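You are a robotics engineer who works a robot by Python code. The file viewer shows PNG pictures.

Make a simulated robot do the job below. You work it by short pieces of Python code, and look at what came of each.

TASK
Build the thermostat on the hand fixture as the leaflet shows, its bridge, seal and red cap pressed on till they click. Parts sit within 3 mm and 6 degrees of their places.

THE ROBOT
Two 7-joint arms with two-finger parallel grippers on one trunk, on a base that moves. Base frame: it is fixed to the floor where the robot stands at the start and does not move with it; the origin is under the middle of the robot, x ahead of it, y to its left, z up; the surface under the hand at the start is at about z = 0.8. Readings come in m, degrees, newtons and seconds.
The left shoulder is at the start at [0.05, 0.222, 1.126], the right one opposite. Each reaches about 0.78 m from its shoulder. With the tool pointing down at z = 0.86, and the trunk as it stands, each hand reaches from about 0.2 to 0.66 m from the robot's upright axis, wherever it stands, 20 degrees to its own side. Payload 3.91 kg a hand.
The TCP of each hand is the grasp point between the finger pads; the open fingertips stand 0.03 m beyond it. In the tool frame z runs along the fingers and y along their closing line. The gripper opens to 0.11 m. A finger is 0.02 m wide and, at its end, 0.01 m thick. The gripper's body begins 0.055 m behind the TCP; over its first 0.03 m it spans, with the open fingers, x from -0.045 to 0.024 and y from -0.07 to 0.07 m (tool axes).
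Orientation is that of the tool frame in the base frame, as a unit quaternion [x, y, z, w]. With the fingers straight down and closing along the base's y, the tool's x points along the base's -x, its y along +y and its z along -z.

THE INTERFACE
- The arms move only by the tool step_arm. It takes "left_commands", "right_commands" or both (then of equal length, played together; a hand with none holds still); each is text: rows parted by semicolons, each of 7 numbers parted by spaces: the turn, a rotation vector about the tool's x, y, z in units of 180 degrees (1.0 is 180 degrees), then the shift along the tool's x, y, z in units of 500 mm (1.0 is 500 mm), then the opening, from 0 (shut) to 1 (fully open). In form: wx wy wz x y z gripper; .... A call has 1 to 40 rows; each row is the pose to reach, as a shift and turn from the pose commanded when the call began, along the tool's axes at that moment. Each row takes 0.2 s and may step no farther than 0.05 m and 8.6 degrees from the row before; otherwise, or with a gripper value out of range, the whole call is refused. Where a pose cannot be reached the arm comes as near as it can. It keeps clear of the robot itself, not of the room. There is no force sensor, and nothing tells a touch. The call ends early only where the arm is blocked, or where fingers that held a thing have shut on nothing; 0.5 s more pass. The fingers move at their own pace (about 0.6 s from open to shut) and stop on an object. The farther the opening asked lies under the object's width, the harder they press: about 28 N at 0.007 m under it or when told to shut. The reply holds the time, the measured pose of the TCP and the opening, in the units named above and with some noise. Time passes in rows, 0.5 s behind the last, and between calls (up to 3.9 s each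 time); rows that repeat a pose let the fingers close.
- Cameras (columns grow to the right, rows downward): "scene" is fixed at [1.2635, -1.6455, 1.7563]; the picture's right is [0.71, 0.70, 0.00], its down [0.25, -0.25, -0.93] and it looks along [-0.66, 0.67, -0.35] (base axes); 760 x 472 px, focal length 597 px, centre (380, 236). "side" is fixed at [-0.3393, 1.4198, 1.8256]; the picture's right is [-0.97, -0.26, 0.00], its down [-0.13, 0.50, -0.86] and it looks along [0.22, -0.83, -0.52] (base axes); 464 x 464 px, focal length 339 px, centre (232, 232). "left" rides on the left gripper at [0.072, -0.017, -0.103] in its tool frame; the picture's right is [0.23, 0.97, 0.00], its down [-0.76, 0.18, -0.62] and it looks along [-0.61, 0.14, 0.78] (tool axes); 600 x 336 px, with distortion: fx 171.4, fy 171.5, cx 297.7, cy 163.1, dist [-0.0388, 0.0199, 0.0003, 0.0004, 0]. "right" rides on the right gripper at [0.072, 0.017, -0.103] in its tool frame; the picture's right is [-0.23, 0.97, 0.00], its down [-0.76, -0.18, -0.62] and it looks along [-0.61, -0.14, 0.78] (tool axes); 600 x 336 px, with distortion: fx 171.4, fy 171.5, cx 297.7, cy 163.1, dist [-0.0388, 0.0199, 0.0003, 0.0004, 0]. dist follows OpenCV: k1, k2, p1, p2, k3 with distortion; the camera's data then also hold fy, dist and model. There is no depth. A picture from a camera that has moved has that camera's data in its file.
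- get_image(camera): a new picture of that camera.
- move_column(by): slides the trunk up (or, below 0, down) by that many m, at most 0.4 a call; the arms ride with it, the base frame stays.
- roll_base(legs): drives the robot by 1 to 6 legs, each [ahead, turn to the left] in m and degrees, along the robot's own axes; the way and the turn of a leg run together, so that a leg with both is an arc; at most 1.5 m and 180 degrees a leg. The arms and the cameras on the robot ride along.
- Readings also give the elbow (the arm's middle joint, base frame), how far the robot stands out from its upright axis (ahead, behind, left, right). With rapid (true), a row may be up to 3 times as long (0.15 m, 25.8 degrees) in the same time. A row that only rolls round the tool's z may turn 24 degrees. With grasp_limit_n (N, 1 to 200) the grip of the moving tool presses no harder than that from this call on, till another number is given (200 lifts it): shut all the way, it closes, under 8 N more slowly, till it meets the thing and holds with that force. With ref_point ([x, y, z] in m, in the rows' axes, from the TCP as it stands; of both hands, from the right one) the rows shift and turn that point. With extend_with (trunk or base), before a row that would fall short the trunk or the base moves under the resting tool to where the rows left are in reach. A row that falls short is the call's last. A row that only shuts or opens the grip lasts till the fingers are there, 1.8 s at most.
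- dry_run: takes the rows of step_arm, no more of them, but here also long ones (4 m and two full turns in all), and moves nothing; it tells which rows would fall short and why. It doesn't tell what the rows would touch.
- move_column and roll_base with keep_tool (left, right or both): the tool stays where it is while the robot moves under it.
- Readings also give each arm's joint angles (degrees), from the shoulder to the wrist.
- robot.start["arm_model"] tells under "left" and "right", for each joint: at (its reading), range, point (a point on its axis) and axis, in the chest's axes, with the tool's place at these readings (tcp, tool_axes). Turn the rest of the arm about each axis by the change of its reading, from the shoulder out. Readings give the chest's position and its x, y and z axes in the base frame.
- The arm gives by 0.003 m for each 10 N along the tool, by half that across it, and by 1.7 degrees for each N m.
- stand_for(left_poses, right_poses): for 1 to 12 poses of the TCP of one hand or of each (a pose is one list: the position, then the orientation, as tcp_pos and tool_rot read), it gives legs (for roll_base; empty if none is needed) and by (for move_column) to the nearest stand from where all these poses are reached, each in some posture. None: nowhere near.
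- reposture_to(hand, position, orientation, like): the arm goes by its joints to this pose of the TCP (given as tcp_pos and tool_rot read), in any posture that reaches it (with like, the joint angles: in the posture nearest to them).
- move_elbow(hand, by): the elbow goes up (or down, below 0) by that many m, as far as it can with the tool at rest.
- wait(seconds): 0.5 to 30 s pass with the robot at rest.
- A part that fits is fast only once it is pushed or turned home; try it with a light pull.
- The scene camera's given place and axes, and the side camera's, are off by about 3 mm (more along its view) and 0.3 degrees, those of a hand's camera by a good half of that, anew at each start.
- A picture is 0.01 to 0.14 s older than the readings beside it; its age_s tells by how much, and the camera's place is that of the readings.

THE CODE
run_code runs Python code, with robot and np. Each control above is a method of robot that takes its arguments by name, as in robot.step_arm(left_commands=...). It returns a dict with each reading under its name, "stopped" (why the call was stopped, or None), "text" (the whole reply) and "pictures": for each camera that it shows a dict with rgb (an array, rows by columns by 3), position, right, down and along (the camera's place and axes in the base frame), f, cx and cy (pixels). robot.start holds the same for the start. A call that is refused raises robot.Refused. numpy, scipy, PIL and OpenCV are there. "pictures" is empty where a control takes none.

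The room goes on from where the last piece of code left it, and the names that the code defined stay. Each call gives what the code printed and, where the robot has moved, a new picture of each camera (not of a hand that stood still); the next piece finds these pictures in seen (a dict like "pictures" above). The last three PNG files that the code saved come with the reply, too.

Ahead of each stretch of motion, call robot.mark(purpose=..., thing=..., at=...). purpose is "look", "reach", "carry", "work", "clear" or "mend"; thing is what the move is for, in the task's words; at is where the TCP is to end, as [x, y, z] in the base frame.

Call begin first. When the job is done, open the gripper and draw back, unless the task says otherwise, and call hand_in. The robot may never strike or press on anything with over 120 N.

Request:
begin()

```text
The code runs in /workdir/runs/start0.
time: 0.0
left_tcp_pos: [0.2343, 0.3619, 1.1225]
left_tool_rot: [0.0, 1.0, -0.002, 0.001]
left_finger_gap: 0.1102
left_joint angles: [38.0, 117.3, -7.6, 127.2, 127.8, -101.1, 30.0]
left_elbow: [-0.0193, 0.4866, 1.2444]
right_tcp_pos: [0.4048, 0.0063, 1.1384]
right_tool_rot: [0.0, 1.0, -0.001, 0.0]
right_finger_gap: 0.1101
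right_joint angles: [105.0, 8.6, -69.9, 82.4, -77.1, 113.5, -100.8]
right_elbow: [0.3349, -0.2511, 1.2077]
trunk travel left (down, up): [-0.368, 0.114]
robot x, y, heading: [0.0, -0.004, -0.0]
stands out: [0.448, 0.293, 0.561, 0.314]
chest position: [0.001, 0.0001, 1.1263]
chest axes: [[1.0, 0.0, 0.0], [0.0, 1.0, 0.0], [0.0, 0.0, 1.0]]
at 0 s; pictures: scene, right, left, side
```

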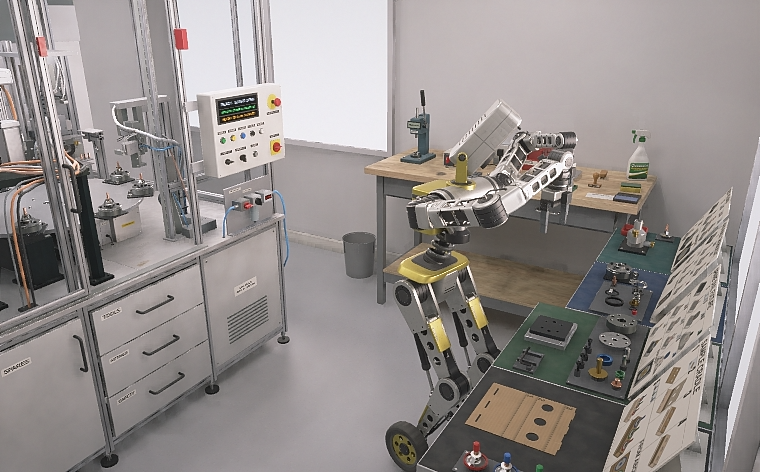

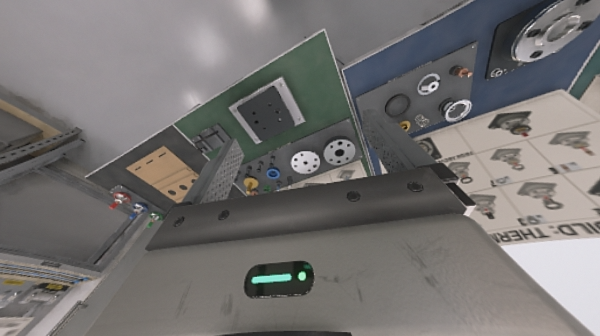

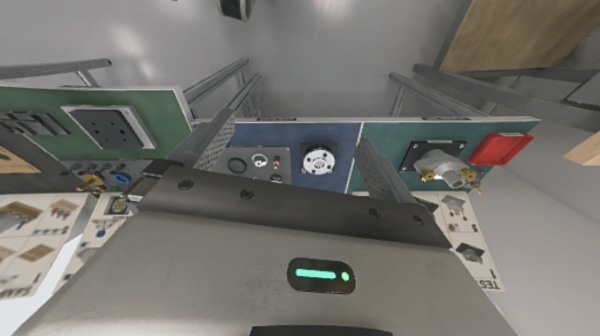

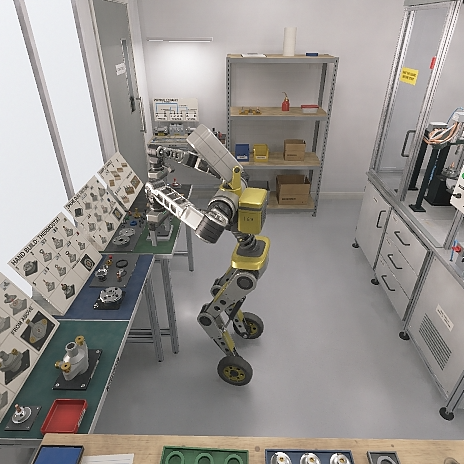

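```python
import cv2, os
from PIL import Image
print(robot.start.keys())
for k,v in robot.start.items():
    if k not in('pictures','text'): print(k,v)
P=robot.start['pictures']
for c,p in P.items():
    print(c,{k:(v if k!='rgb' else v.shape) for k,v in p.items()})
def crop(p,box,s,name):
    im=Image.fromarray(p['rgb'] if isinstance(p,dict) else p).crop(box)
    im=im.resize((int(im.width*s),int(im.height*s)),Image.LANCZOS); im.save(name)
crop(P['scene'],(540,170,760,400),4.5,'a.png')
crop(P['side'],(0,150,180,340),5.5,'b.png')
crop(P['right'],(340,0,600,260),4,'c.png')
```

```text
dict_keys(['stopped', 'text', 'time', 'left_tcp_pos', 'left_tool_rot', 'left_finger_gap', 'left_joint angles', 'left_elbow', 'right_tcp_pos', 'right_tool_rot', 'right_finger_gap', 'right_joint angles', 'right_elbow', 'trunk travel left (down, up)', 'robot x, y, heading', 'stands out', 'chest position', 'chest axes', 'pictures', 'arm_model'])
stopped None
time 0.0
left_tcp_pos [0.2343, 0.3619, 1.1225]
left_tool_rot [0.0, 1.0, -0.002, 0.001]
left_finger_gap 0.1102
left_joint angles [38.0, 117.3, -7.6, 127.2, 127.8, -101.1, 30.0]
left_elbow [-0.0193, 0.4866, 1.2444]
right_tcp_pos [0.4048, 0.0063, 1.1384]
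right_tool_rot [0.0, 1.0, -0.001, 0.0]
right_finger_gap 0.1101
right_joint angles [105.0, 8.6, -69.9, 82.4, -77.1, 113.5, -100.8]
right_elbow [0.3349, -0.2511, 1.2077]
trunk travel left (down, up) [-0.368, 0.114]
robot x, y, heading [0.0, -0.004, -0.0]
stands out [0.448, 0.293, 0.561, 0.314]
chest position [0.001, 0.0001, 1.1263]
chest axes [[1.0, 0.0, 0.0], [0.0, 1.0, 0.0], [0.0, 0.0, 1.0]]
arm_model {'left': {'at': [38.03, 117.25, -7.6, 127.22, 127.79, -101.08, 30.03], 'range': [[-66.0, 170.0], [-23.0, 147.0], [-147.0, 147.0], [2.0, 144.0], [-164.0, 164.0], [-115.0, 115.0], [-172.0, 172.0]], 'point': [[0.05, 0.1578, 0.0], [0.05, 0.2222, 0.0], [0.0248, 0.3016, 0.0322], [-0.0169, 0.488, 0.1177], [0.0673, 0.4578, 0.1476], [0.2337, 0.3619, 0.1857], [0.2338, 0.3618, 0.1307]], 'axis': [[0.0, -1.0, 0.0], [0.7877, 0.0, 0.6161], [0.2822, -0.889, -0.3607], [0.4387, 0.4539, -0.7756], [-0.8501, 0.4895, -0.1943], [-0.4991, -0.8665, 0.0007], [-0.0015, 0.0017, 1.0]], 'slides': [False, False, False, False, False, False, False], 'tcp': [0.234, 0.3616, -0.0043], 'tool_axes': [[-1.0, -0.0015, -0.0015], [-0.0015, 1.0, -0.0017], [0.0015, -0.0017, -1.0]]}, 'right': {'at': [104.99, 8.57, -69.93, 82.44, -77.08, 113.46, -100.78], 'range': [[-66.0, 170.0], [-23.0, 147.0], [-147.0, 147.0], [2.0, 144.0], [-164.0, 164.0], [-115.0, 115.0], [-172.0, 172.0]], 'point': [[0.05, -0.1578, 0.0], [0.05, -0.2222, 0.0], [0.1353, -0.2355, 0.0228], [0.3352, -0.248, 0.0834], [0.3698, -0.1704, 0.1242], [0.4035, 0.0061, 0.2022], [0.4035, 0.0061, 0.1472]], 'axis': [[0.0, -1.0, 0.0], [0.2586, 0.0, -0.966], [0.9552, -0.149, 0.2557], [-0.2923, -0.3393, 0.8941], [0.1717, 0.9011, 0.3981], [-0.9823, 0.1872, 0.0], [0.0, 0.0, -1.0]], 'slides': [False, False, False, False, False, False, False], 'tcp': [0.4035, 0.0061, 0.0122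], 'tool_axes': [[-1.0, 0.0002, 0.0], [0.0002, 1.0, 0.0], [0.0, 0.0, -1.0]]}}
scene {'position': array([ 1.2635, -1.6455,  1.7563]), 'right': array([0.7119, 0.7023, 0.    ]), 'down': array([ 0.2493, -0.2527, -0.9349]), 'along': array([-0.6566,  0.6655, -0.355 ]), 'f': 597.1, 'cx': 380.0, 'cy': 236.0, 'age_s': 0.016, 'rgb': (472, 760, 3)}
right {'position': array([0.3315, 0.0232, 1.2429]), 'right': array([2.275e-01, 9.738e-01, 2.000e-04]), 'down': array([ 0.7617, -0.1781,  0.6231]), 'along': array([ 0.6068, -0.1416, -0.7822]), 'f': 171.4, 'cx': 297.7, 'cy': 163.1, 'fy': 171.5, 'dist': array([-0.0388,  0.0199,  0.0003,  0.0004,  0.    ]), 'model': 'radial', 'age_s': 0.044, 'rgb': (336, 600, 3)}
left {'position': array([0.161 , 0.3429, 1.2253]), 'right': array([-2.288e-01,  9.735e-01, -7.000e-04]), 'down': array([0.7612, 0.1793, 0.6233]), 'along': array([ 0.6069,  0.1421, -0.782 ]), 'f': 171.4, 'cx': 297.7, 'cy': 163.1, 'fy': 171.5, 'dist': array([-0.0388,  0.0199,  0.0003,  0.0004,  0.    ]), 'model': 'radial', 'age_s': 0.015, 'rgb': (336, 600, 3)}
side {'position': array([-0.3393,  1.4198,  1.8256]), 'right': array([-0.9667, -0.2561,  0.    ]), 'down': array([-0.132 ,  0.4984, -0.8568]), 'along': array([ 0.2194, -0.8283, -0.5156]), 'f': 338.7, 'cx': 232.0, 'cy': 232.0, 'age_s': 0.04, 'rgb': (464, 464, 3)}
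at 0 s; pictures: a.png, b.png, c.png
```

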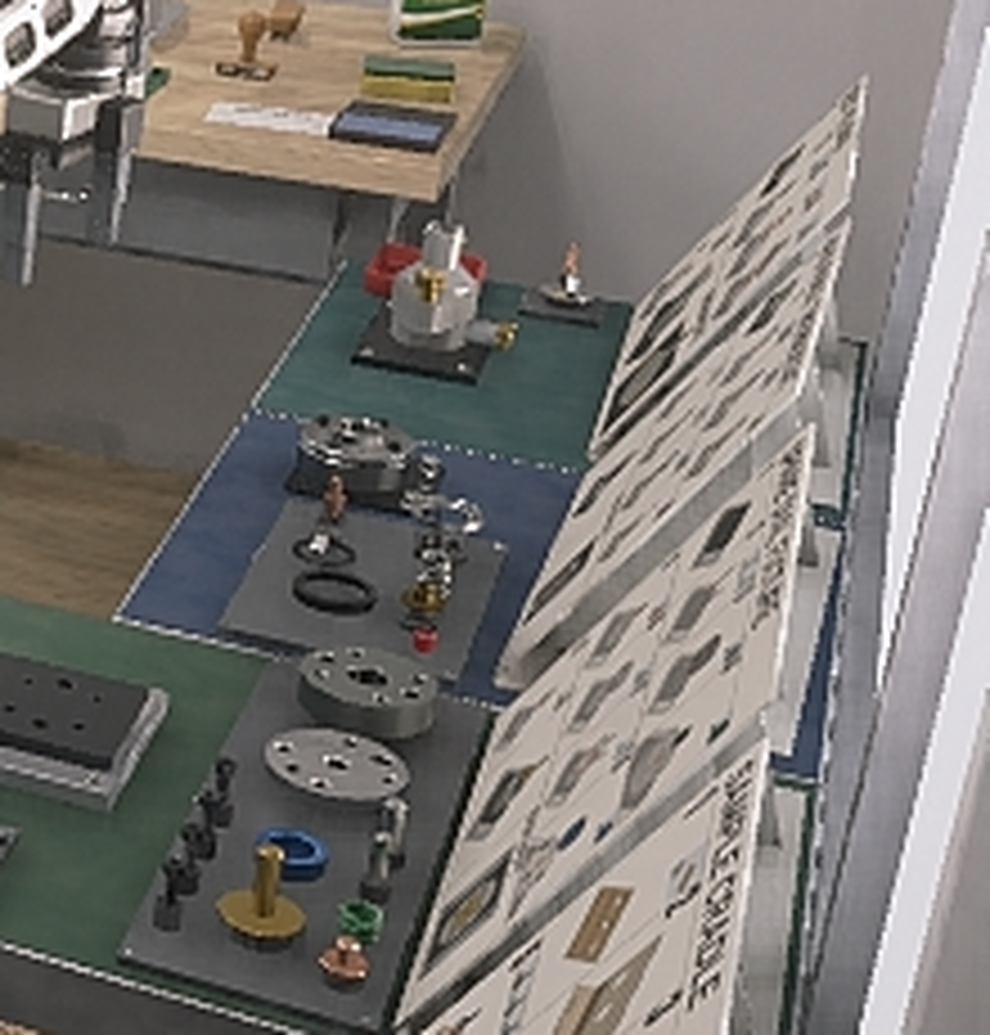

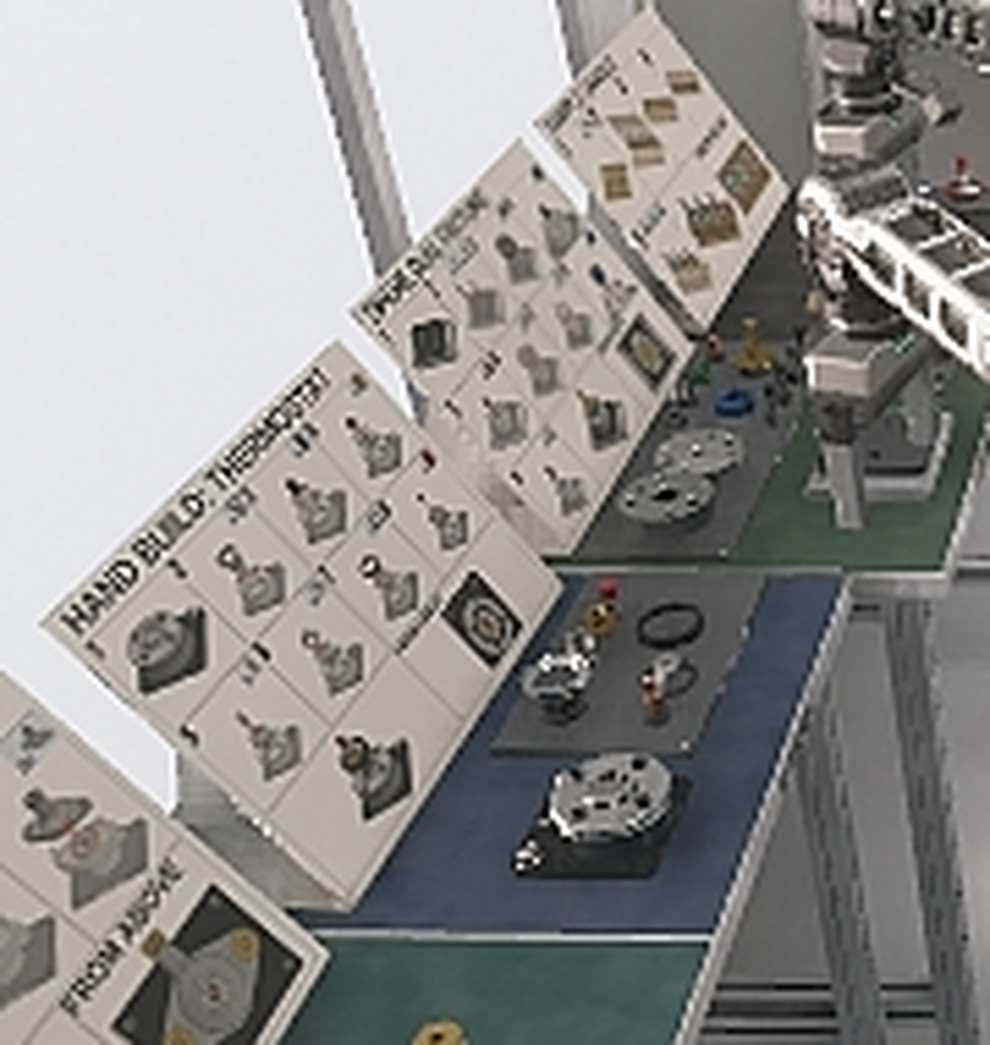

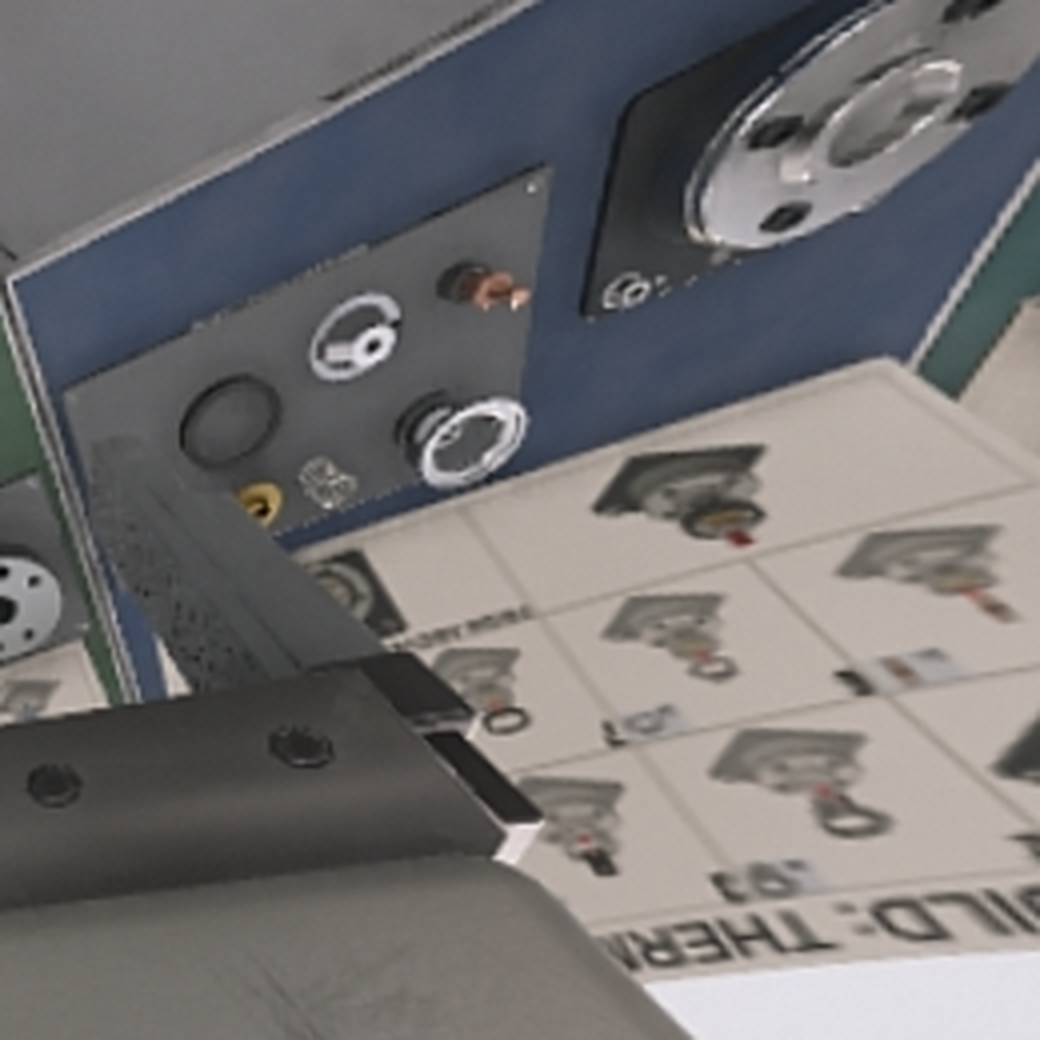

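```python
from scipy.spatial.transform import Rotation as Rot
def grab(cam,n=6):
    ps=[robot.get_image(camera=cam)['pictures'][cam] for i in range(n)]
    p=dict(ps[0]); p['rgb']=np.clip(np.mean([q['rgb'].astype(float) for q in ps],0)+.5,0,255).astype(np.uint8)
    for k in('position','right','down','along'): p[k]=np.mean([q[k] for q in ps],0)
    return p
def KD(p):
    K=np.array([[p['f'],0,p['cx']],[0,p.get('fy',p['f']),p['cy']],[0,0,1.]])
    return K,np.array(p.get('dist',np.zeros(5)),float)
def Rc(p):
    M=np.array([p['right'],p['down'],p['along']]);u,s,vt=np.linalg.svd(M);return u@vt
def proj(p,X):
    X=np.asarray(X,float);sh=X.shape[:-1]
    c=(X.reshape(-1,3)-p['position'])@Rc(p).T
    K,D=KD(p)
    z=np.maximum(c[:,2],1e-4)
    x=c[:,0]/z;y=c[:,1]/z;r2=x*x+y*y
    k=1+D[0]*r2+D[1]*r2**2+D[4]*r2**3
    xd=x*k+2*D[2]*x*y+D[3]*(r2+2*x*x);yd=y*k+D[2]*(r2+2*y*y)+2*D[3]*x*y
    return np.stack([K[0,0]*xd+K[0,2],K[1,1]*yd+K[1,2]],-1).reshape(*sh,2)
def ray(p,uv):
    K,D=KD(p)
    n=cv2.undistortPointsIter(np.array([[uv]],float),K,D,None,None,(3,100,1e-9))[0,0]
    d=Rc(p).T@np.array([n[0],n[1],1.]);return d/np.linalg.norm(d)
def onz(p,uv,z):
    d=ray(p,uv);return p['position']+d*(z-p['position'][2])/d[2]
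def tri(*a):
    A=np.zeros((3,3));b=np.zeros(3)
    for p,uv in a:
        d=ray(p,uv);M=np.eye(3)-np.outer(d,d);A+=M;b+=M@p['position']
    X=np.linalg.solve(A,b)
    return X,[np.round(proj(p,X)-uv,1) for p,uv in a]
def rect(p,O,U,V,w,h,interp=cv2.INTER_CUBIC):
    j,i=np.meshgrid(np.arange(w),np.arange(h))
    X=np.array(O)+j[...,None]*np.array(U)+i[...,None]*np.array(V)
    m=proj(p,X).astype(np.float32)
    return cv2.remap(p['rgb'],m[...,0],m[...,1],interp)
def zoom(p,box,s,name=None,step=10):
    x0,y0,x1,y1=box
    rgb=p['rgb'] if isinstance(p,dict) else p
    M=np.array([[s,0,-x0*s],[0,s,-y0*s]],float)
    im=cv2.warpAffine(rgb,M,(int((x1-x0)*s),int((y1-y0)*s)),flags=cv2.INTER_CUBIC)
    for x in range((x0//step+1)*step,x1,step):
        cv2.line(im,(int((x-x0)*s),0),(int((x-x0)*s),8),(255,255,0),1);cv2.putText(im,str(x),(int((x-x0)*s)-12,20),0,.38,(255,255,0),1)
    for y in range((y0//step+1)*step,y1,step):
        cv2.line(im,(0,int((y-y0)*s)),(8,int((y-y0)*s)),(255,255,0),1);cv2.putText(im,str(y),(10,int((y-y0)*s)+4),0,.38,(255,255,0),1)
    if name: Image.fromarray(im).save(name)
    return im
np.set_printoptions(precision=4,suppress=True)
S0={c:grab(c,8) for c in('scene','side','left','right')}
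zoom(S0['scene'],(580,250,670,330),11,'a.png')
zoom(S0['side'],(80,245,150,320),13,'b.png')
zoom(S0['left'],(215,125,355,200),8,'c.png')
print(robot.get_image(camera='left')['text'])
```

```text
taken
at 0 s; pictures: a.png, b.png, c.png
```

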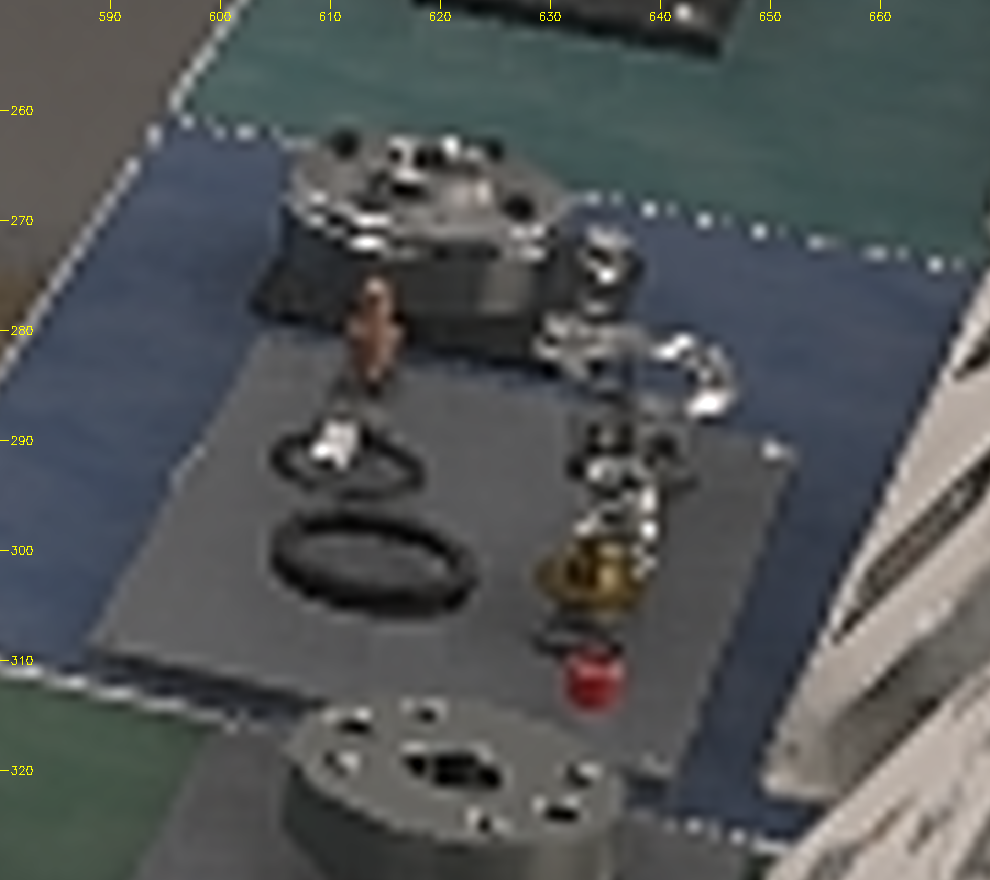

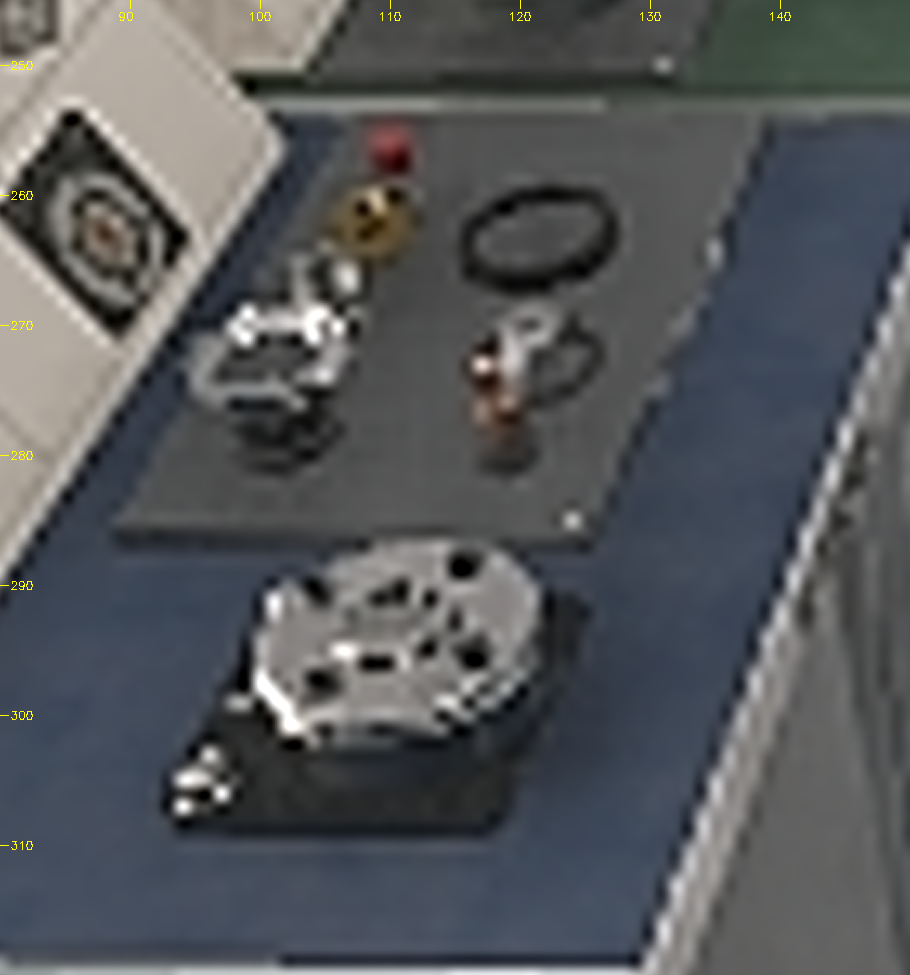

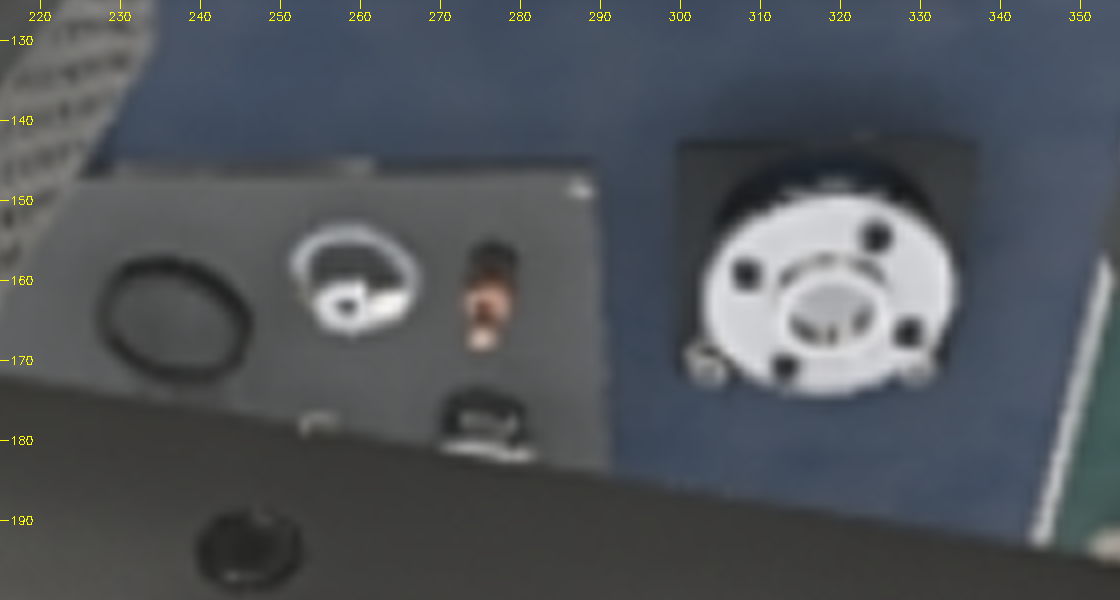

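```python
sc,sd,L,R=S0['scene'],S0['side'],S0['left'],S0['right']
print('cap',tri((sc,(634,312)),(sd,(110,256.5))))
print('seal',tri((sc,(614,301.3)),(sd,(121.5,263.3)),(L,(236.8,165)),(R,(397.5,105))))
print('disc',tri((sc,(633.7,302.7)),(sd,(108.7,262.5))))
print('elem top',tri((sc,(614.2,276.3)),(sd,(117.2,273)),(L,(275.2,167.5)),(R,(470,74))))
print('bridge',tri((sc,(611.7,292)),(sd,(122.2,273)),(L,(259.3,159))))
print('frame ring',tri((sc,(637.8,283.5)),(sd,(100.7,272.7)),(R,(458,110.5))))
print('fixture',tri((sc,(619,267.5)),(sd,(110.7,294)),(L,(318.7,161.5))))
print('tray c',tri((sc,(604,280.5)),(sd,(125.7,286)),(L,(289.2,146.5)),(R,(477.5,42))))
print('tray c2',tri((sc,(652.5,291)),(sd,(88.5,285))))
zoom(sd,(0,200,110,325),8,'a.png')
zoom(sc,(640,200,750,335),8,'b.png')
zoom(R,(400,70,600,250),6,'c.png')
```

```text
cap (array([0.6292, 0.2001, 0.8195]), [array([ 1.1, -0.1]), array([0.7, 0.1])])
seal (array([0.5402, 0.2357, 0.8137]), [array([-0.5,  0. ]), array([1.2, 0.8]), array([0.3, 2.2]), array([-0.3,  0.9])])
disc (array([0.6031, 0.2541, 0.8246]), [array([ 0.6, -0.1]), array([0.4, 0. ])])
elem top (array([0.4854, 0.3534, 0.8536]), [array([ 0.6, -0.3]), array([1.4, 0.6]), array([0.2, 1.6]), array([-1.1,  0.7])])
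bridge (array([0.5011, 0.3018, 0.8119]), [array([-0.7,  0.2]), array([0.7, 0.6]), array([0. , 2.1])])
frame ring (array([0.569 , 0.3634, 0.8487]), [array([ 0.9, -0.2]), array([0.9, 0.2]), array([0.1, 0.5])])
fixture (array([0.4496, 0.4732, 0.8374]), [array([-0.1,  0.2]), array([1.2, 0.5]), array([0.1, 2. ])])
tray c (array([0.437 , 0.3814, 0.81  ]), [array([-0.1,  0.1]), array([0.7, 0.5]), array([-0.2,  2.2]), array([ 0.1, -1. ])])
tray c2 (array([0.6051, 0.4187, 0.8125]), [array([ 1.1, -0.2]), array([0.8, 0.1])])
at 0 s; pictures: a.png, b.png, c.png
```

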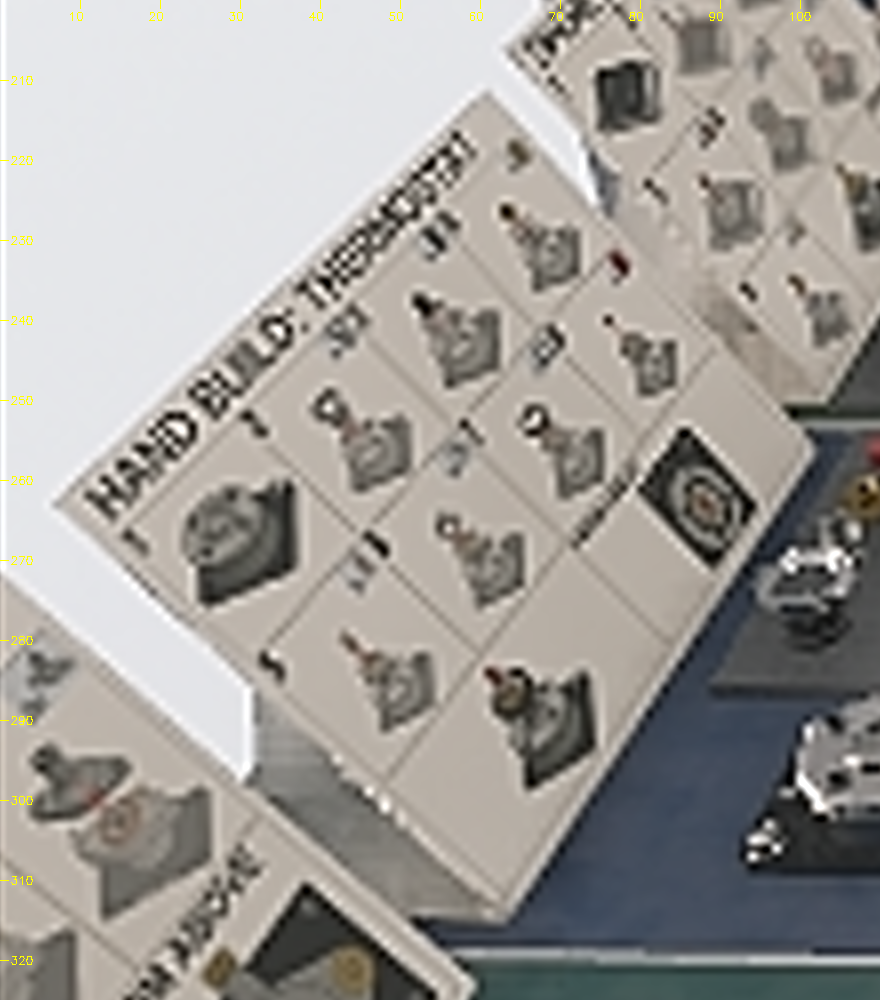

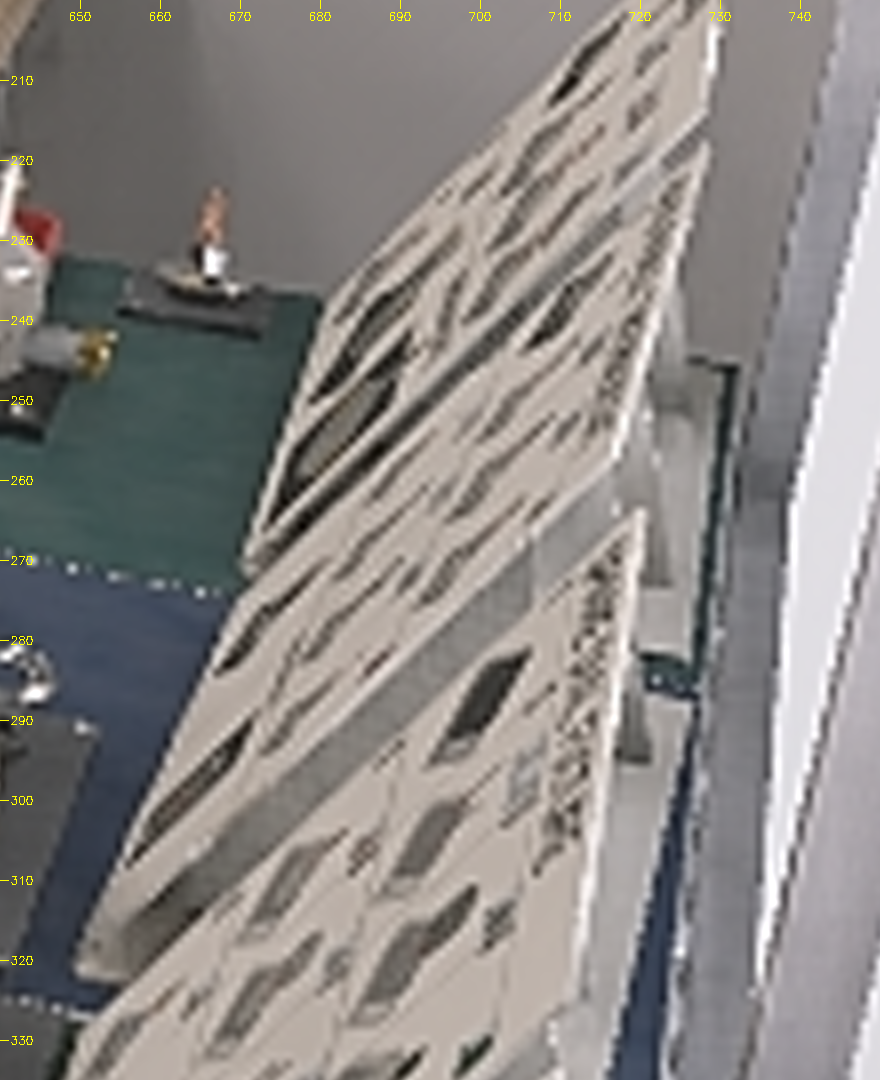

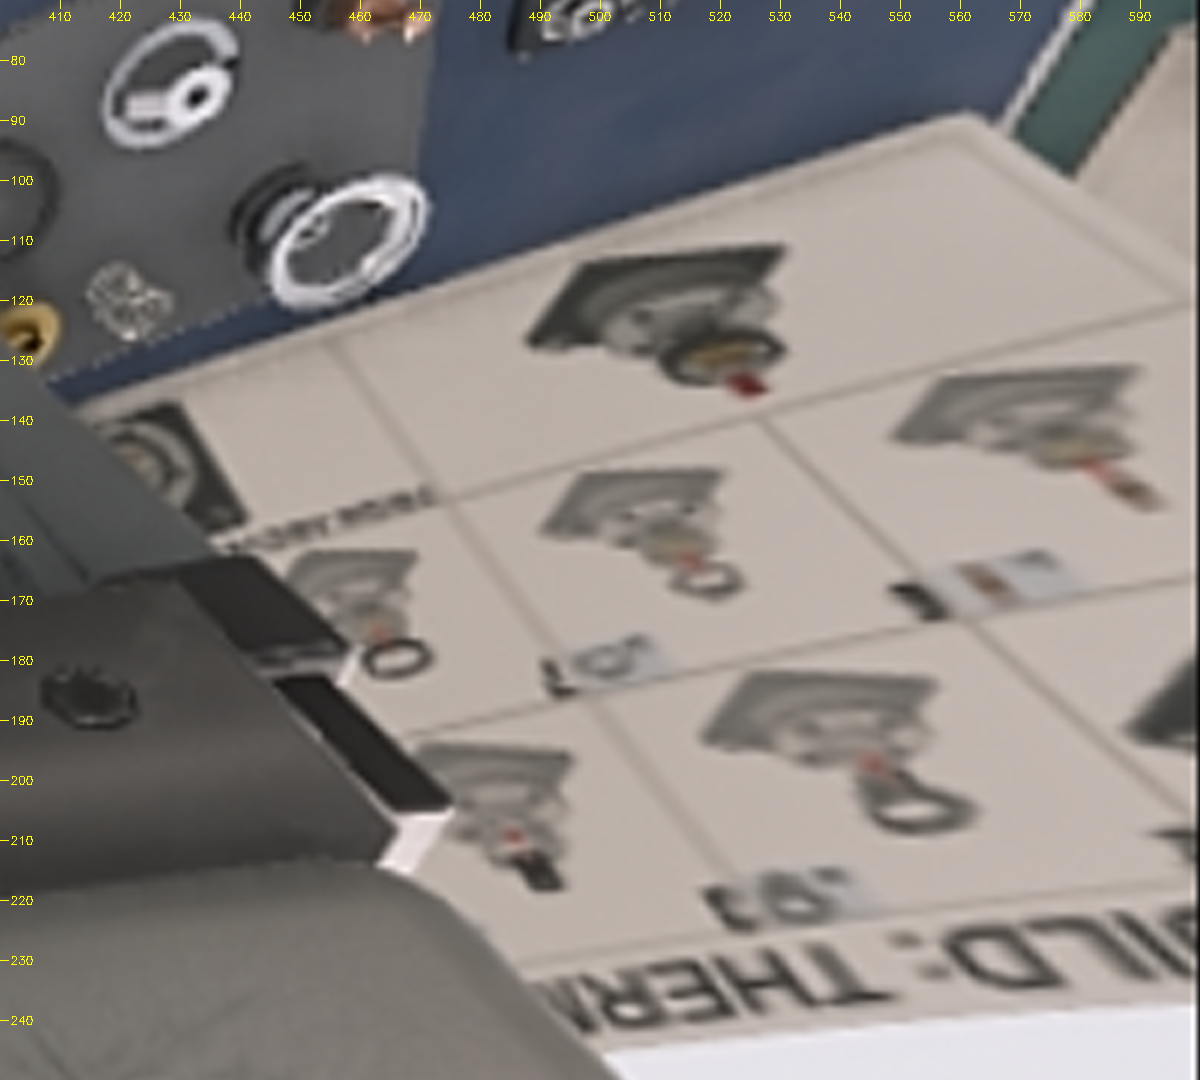

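```python
TL,e1=tri((sd,(6.5,263)),(sc,(728,218)));TR,e2=tri((sd,(61,211)),(sc,(716.5,258)));BR,e3=tri((sd,(102,256)),(sc,(649.5,321.5)));BL,e4=tri((sd,(63.5,315)),(sc,(671,272)),(R,(560,88.5)))
print(TL,TR,BR,BL,e1,e2,e3,e4)
print(np.linalg.norm(TR-TL),np.linalg.norm(BL-TL))
W,H=1000,760
Image.fromarray(np.vstack([rect(R,TL,(TR-TL)/W,(BL-TL)/H,W,H)])).save('a.png')
Image.fromarray(np.vstack([rect(sd,TL,(TR-TL)/W,(BL-TL)/H,W,H)])).save('b.png')
# top view z=.8 : up=+x, right=-y
ims=[rect(p,(1.0,1.0,.8),(0,-.0025,0),(-.0025,0,0),600,400) for p in(sc,sd,L,R)]
for im in ims:
    for x in np.arange(0,1.01,.1): cv2.line(im,(0,int((1-x)/.0025)),(10,int((1-x)/.0025)),(255,255,0),1);cv2.putText(im,'%.1f'%x,(12,int((1-x)/.0025)+4),0,.35,(255,255,0),1)
    for y in np.arange(-.5,1.01,.1): cv2.line(im,(int((1-y)/.0025),0),(int((1-y)/.0025),10),(255,255,0),1);cv2.putText(im,'%.1f'%y,(int((1-y)/.0025)-10,22),0,.35,(255,255,0),1)
Image.fromarray(np.vstack([np.hstack(ims[:2]),np.hstack(ims[2:])])).save('c.png')
```

```text
[0.7398 0.6406 1.0686] [0.829  0.224  1.0668] [0.6839 0.193  0.8079] [0.593  0.6095 0.8124] [array([1. , 0.4]), array([ 0.9, -0.5])] [array([0.8, 0.3]), array([ 1.3, -0.5])] [array([0.5, 0.1]), array([ 0.8, -0.1])] [array([ 0.4, -0.3]), array([-0.7,  2.2]), array([7.5, 0.5])]
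0.42607081998420115 0.2968855853485975
at 0 s; pictures: a.png, b.png, c.png
```

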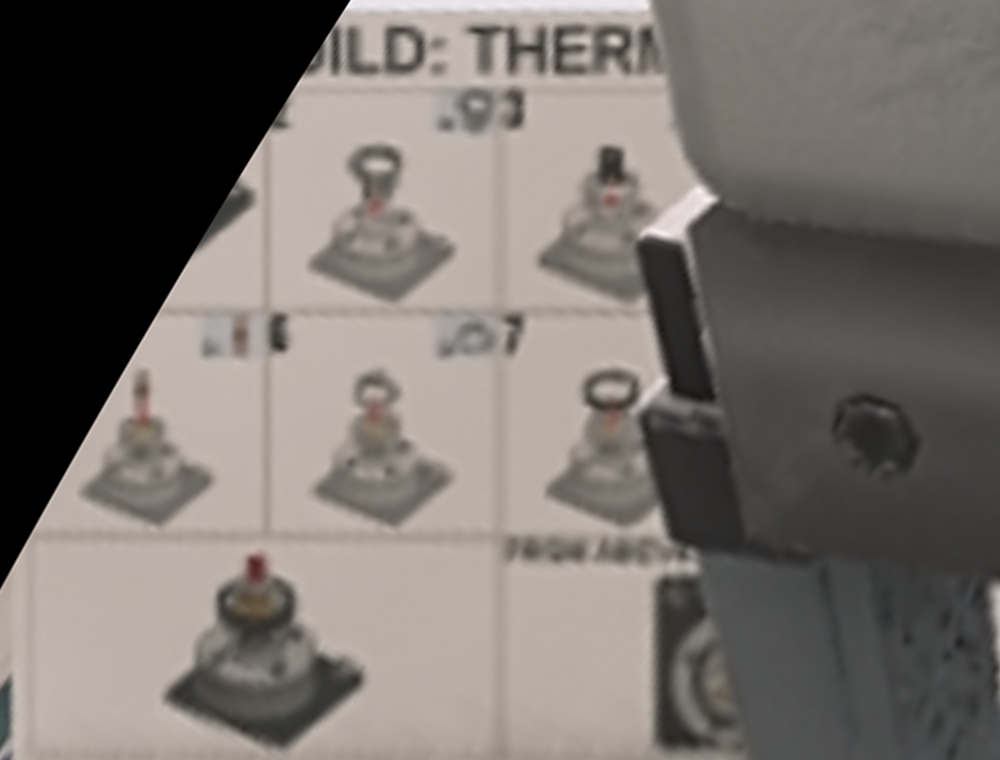

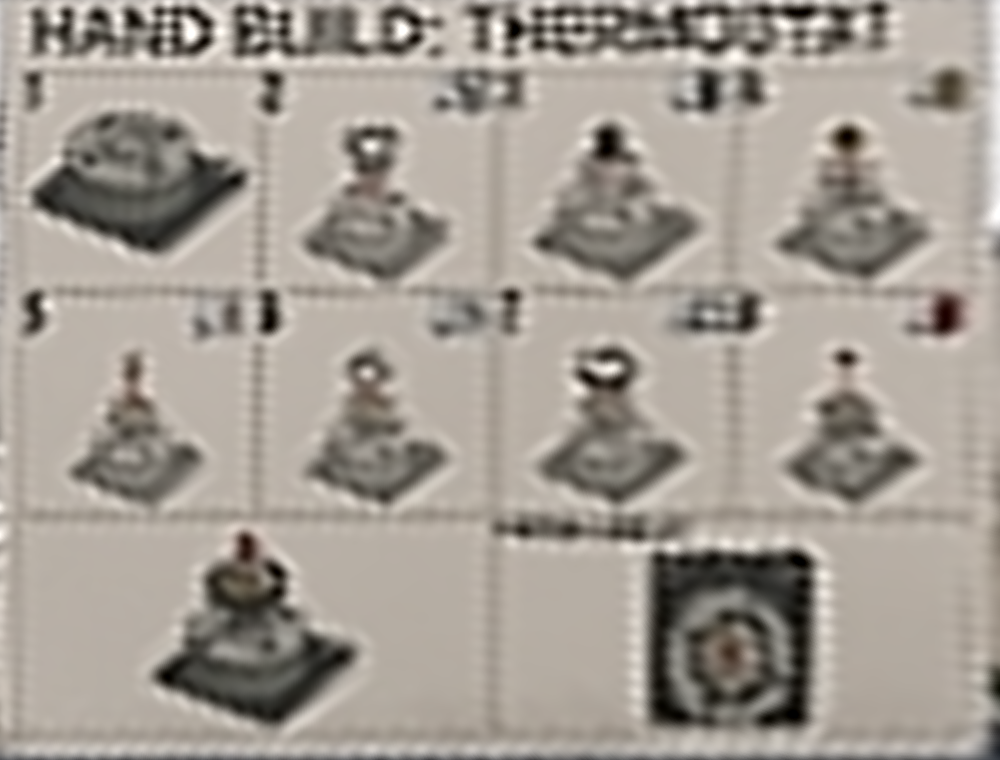

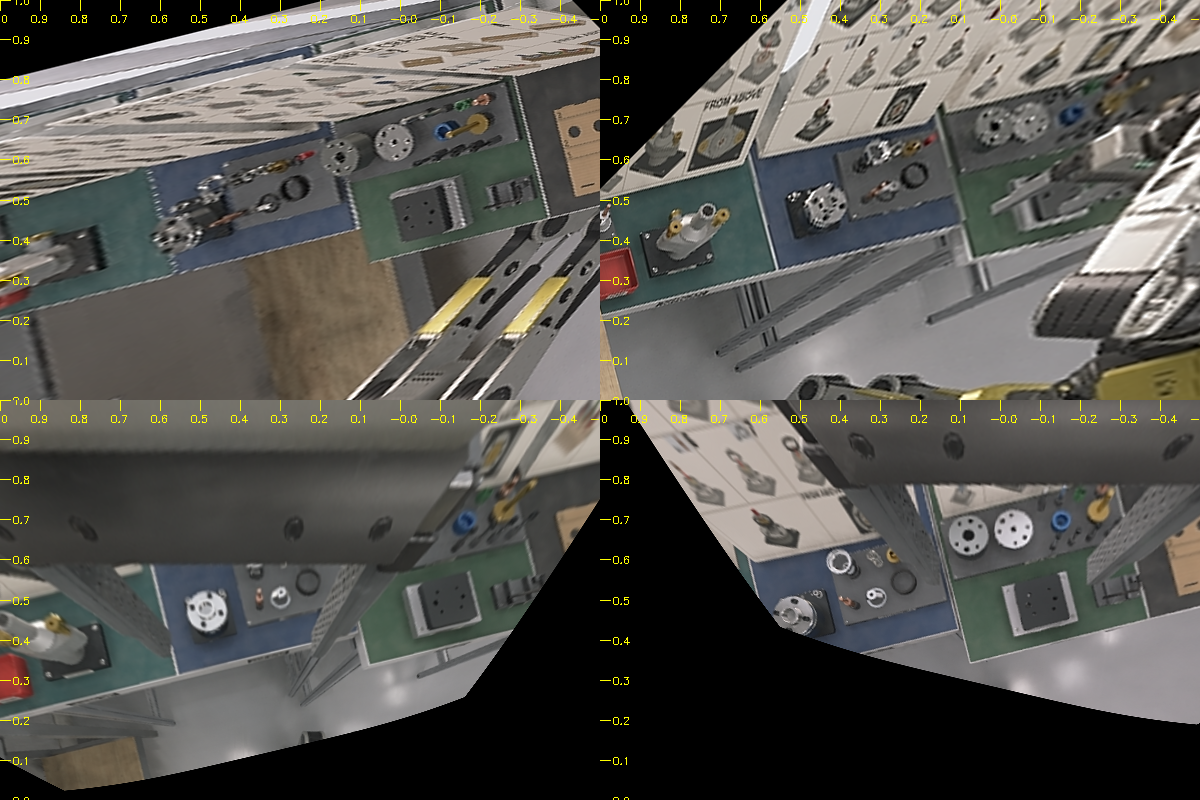

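```python
def ony(p,uv,y):
    d=ray(p,uv);return p['position']+d*(y-p['position'][1])/d[1]
print('knee front',ony(sd,(198,320),.17),'waist front',ony(sd,(229,255),0.05),'wheel',ony(sd,(217,370),.27))
def down(yaw,pitch=0):
    # tool down, heading yaw (deg), pitched forward (deg)
    return Rot.from_euler('z',yaw,degrees=True)*Rot.from_euler('y',-pitch,degrees=True)*Rot.from_quat([0,1,0,0])
pts=dict(cap=(.629,.2,.84),seal=(.54,.236,.84),disc=(.603,.254,.85),elem=(.485,.353,.86),bridge=(.501,.302,.84),frame=(.569,.363,.87),fix=(.45,.473,.88),fixhi=(.45,.473,.98))
poses=[list(v)+list(down(12.5).as_quat()) for v in pts.values()]
print(robot.stand_for(left_poses=poses)['text'])
ps=[robot.get_image(camera='left') for i in range(10)]
print(ps[0].keys())
print(np.array([q['pictures']['left']['position'] for q in ps]))
print(np.array([q['pictures']['left']['along'] for q in ps]))
print(np.std([q['pictures']['left']['rgb'].astype(float) for q in ps],0).mean())
zoom(L,(0,0,600,336),2,'a.png',50)
print([m for m in dir(robot) if not m.startswith('_')])
```

```text
knee front [0.1846 0.17   0.4548] waist front [0.0394 0.05   0.8334] wheel [0.0511 0.27   0.2059]
legs: [[0.0, -45.0], [0.1061, 0.0], [0.0, 30.0]]
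by: 0.0
dict_keys(['stopped', 'text', 'taken', 'pictures'])
[[0.161  0.3429 1.2253]
 [0.161  0.3429 1.2253]
 [0.161  0.3429 1.2253]
 [0.161  0.3429 1.2253]
 [0.161  0.3429 1.2253]
 [0.161  0.3429 1.2253]
 [0.161  0.3429 1.2253]
 [0.161  0.3429 1.2253]
 [0.161  0.3429 1.2253]
 [0.161  0.3429 1.2253]]
[[ 0.6069  0.1421 -0.782 ]
 [ 0.6069  0.1421 -0.782 ]
 [ 0.6069  0.1421 -0.782 ]
 [ 0.6069  0.1421 -0.782 ]
 [ 0.6069  0.1421 -0.782 ]
 [ 0.6069  0.1421 -0.782 ]
 [ 0.6069  0.1421 -0.782 ]
 [ 0.6069  0.1421 -0.782 ]
 [ 0.6069  0.1421 -0.782 ]
 [ 0.6069  0.1421 -0.782 ]]
6.860843189260837
['Refused', 'start']
at 0 s; pictures: scene, side, a.png
```

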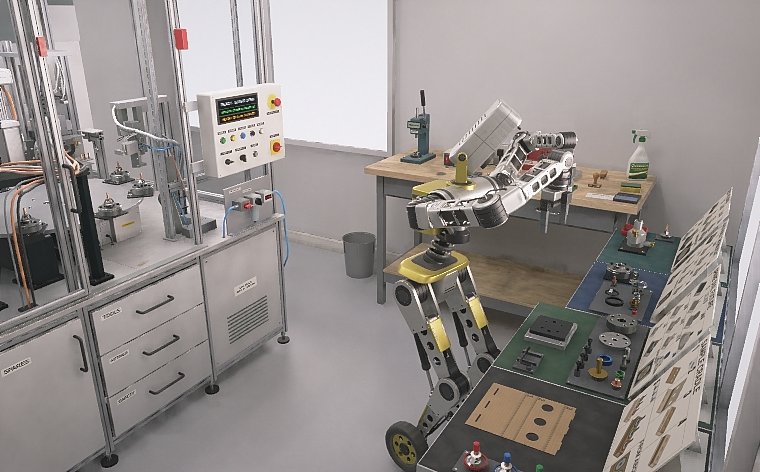

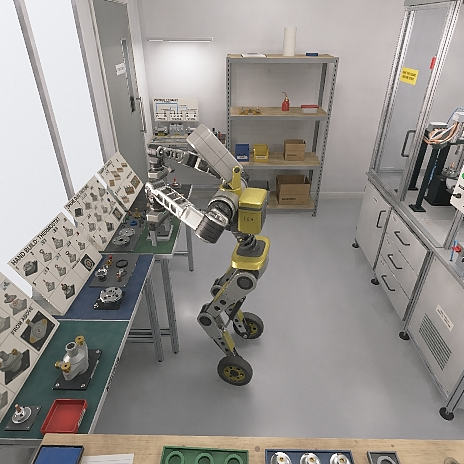

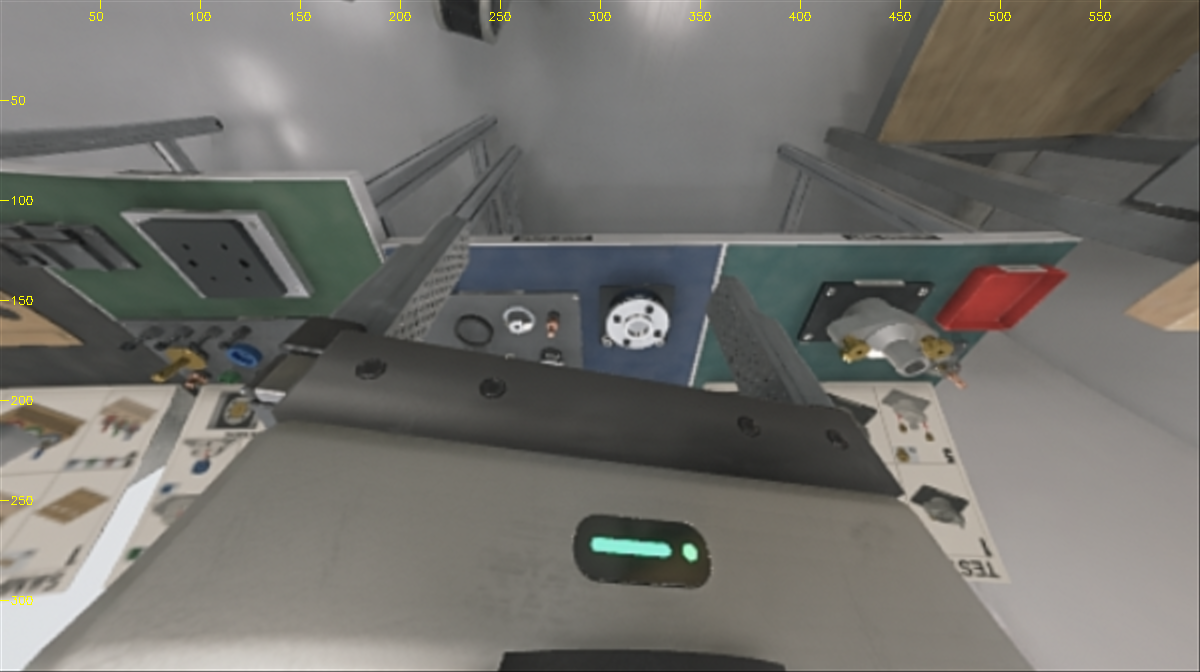

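```python
from scipy.optimize import least_squares
AM=robot.start['arm_model']
def fk(hand,q,full=False):
    m=AM[hand];Rm=np.eye(3);t=np.zeros(3);js=[]
    for a0,qq,pt,ax in zip(m['at'],q,m['point'],m['axis']):
        pt=np.array(pt);ax=np.array(ax)/np.linalg.norm(ax)
        js.append(Rm@pt+t)
        Rj=Rot.from_rotvec(ax*np.radians(qq-a0)).as_matrix()
        t=Rm@(pt-Rj@pt)+t;Rm=Rm@Rj
    T=np.array(m['tool_axes']).T
    o=(Rm@np.array(m['tcp'])+t,Rot.from_matrix(Rm@T))
    return o+(js,) if full else o
def ik(hand,p,r,q0,chest,Rch=np.eye(3)):
    rg=np.array(AM[hand]['range'])
    pl=Rch.T@(np.array(p)-chest);rl=Rot.from_matrix(Rch.T)*r
    def f(q):
        a,b=fk(hand,q);return np.r_[(a-pl)*1000,(b*rl.inv()).as_rotvec()*300,(q-q0)*.01]
    s=least_squares(f,np.clip(q0,rg[:,0]+1.1,rg[:,1]-1.1),bounds=(rg[:,0]+1,rg[:,1]-1))
    return s.x,np.linalg.norm(s.fun[:6])
q0=np.array(AM['left']['at'])
for dx in(.08,.10):
    ch=np.array([dx,0,1.1263])
    for k,v in pts.items():
        q,e=ik('left',v,down(12.5),q0,ch);print(dx,k,q.round(0),round(e,1),(fk('left',q,1)[2][3]+ch).round(2))
```

```text
0.08 cap [ 64.  27. -61.  68.  62. -95.  46.] 0.0 [0.38 0.34 1.01]
0.08 seal [ 51.  43. -54.  96.  63. -99.  54.] 0.0 [0.32 0.41 0.99]
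0.08 disc [ 60.  37. -57.  77.  64. -97.  44.] 0.0 [0.35 0.39 1.01]
0.08 elem [ 39.  65. -41. 106.  71. -96.  44.] 0.0 [0.23 0.49 1.03]
0.08 bridge [ 43.  56. -47. 104.  67. -97.  50.] 0.0 [0.26 0.46 1.  ]
0.08 frame [ 55.  52. -49.  83.  68. -98.  34.] 0.0 [0.3  0.45 1.03]
0.08 fix [ 25.  83. -30.  99.  83. -86.  25.] 0.0 [0.17 0.52 1.09]
0.08 fixhi [  38.   83.  -25.  100.   86. -104.   25.] 0.0 [0.17 0.52 1.1 ]
0.1 cap [ 61.  30. -60.  75.  62. -96.  49.] 0.0 [0.39 0.36 1.01]
0.1 seal [  49.   45.  -53.  101.   64. -100.   57.] 0.0 [0.32 0.42 0.99]
0.1 disc [ 57.  40. -56.  84.  64. -98.  47.] 0.0 [0.36 0.4  1.01]
0.1 elem [ 35.  68. -39. 110.  72. -94.  45.] 0.0 [0.23 0.49 1.03]
0.1 bridge [ 39.  59. -45. 109.  67. -96.  52.] 0.0 [0.27 0.47 1.01]
0.1 frame [ 51.  56. -47.  89.  69. -99.  36.] 0.0 [0.3  0.46 1.02]
0.1 fix [ 18.  90. -28. 103.  87. -80.  26.] 0.0 [0.17 0.52 1.12]
0.1 fixhi [ 25.  91. -18. 104.  93. -97.  26.] 0.0 [0.17 0.52 1.13]
at 0 s; pictures: none, as the robot has not moved
```

```python
robot.mark(purpose='reach',thing='thermostat parts and hand fixture',at=[0.314,0.362,1.1225])
r=robot.roll_base(legs=[[0.08,0]])
print(r['text'])
for c,p in r['pictures'].items(): print(c,{k:v for k,v in p.items() if k in('position','along','right','age_s')})
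S1={c:grab(c,10) for c in('left','right')}
for c,p in S1.items(): print(c,{k:v for k,v in p.items() if k in('position','along','right','age_s')})
```

```text
time: 1.4
left_tcp_pos: [0.313, 0.3625, 1.1219]
left_tool_rot: [0.0, 1.0, -0.002, 0.001]
left_finger_gap: 0.1102
left_joint angles: [38.0, 117.3, -7.6, 127.2, 127.8, -101.1, 30.0]
left_elbow: [0.0599, 0.4845, 1.2427]
right_tcp_pos: [0.4845, 0.0067, 1.138]
right_tool_rot: [0.0, 1.0, -0.001, 0.0]
right_finger_gap: 0.1101
right_joint angles: [105.0, 8.6, -69.9, 82.4, -77.1, 113.5, -100.8]
right_elbow: [0.4142, -0.2464, 1.2132]
trunk travel left (down, up): [-0.368, 0.114]
robot x, y, heading: [0.0816, 0.0004, -0.1]
stands out: [0.449, 0.293, 0.561, 0.314]
chest position: [0.0805, -0.0003, 1.1265]
chest axes: [[1.0, 0.0008, -0.0003], [-0.0008, 1.0, 0.0], [0.0003, 0.0, 1.0]]
left {'position': array([0.2396, 0.345 , 1.2262]), 'right': array([-0.2291,  0.9734, -0.0011]), 'along': array([ 0.6078,  0.1422, -0.7813]), 'age_s': 0.041}
right {'position': array([0.4111, 0.0233, 1.2425]), 'right': array([0.2269, 0.9739, 0.0004]), 'along': array([ 0.6071, -0.1411, -0.782 ]), 'age_s': 0.037}
at 1 s; pictures: scene, right, left, side
```

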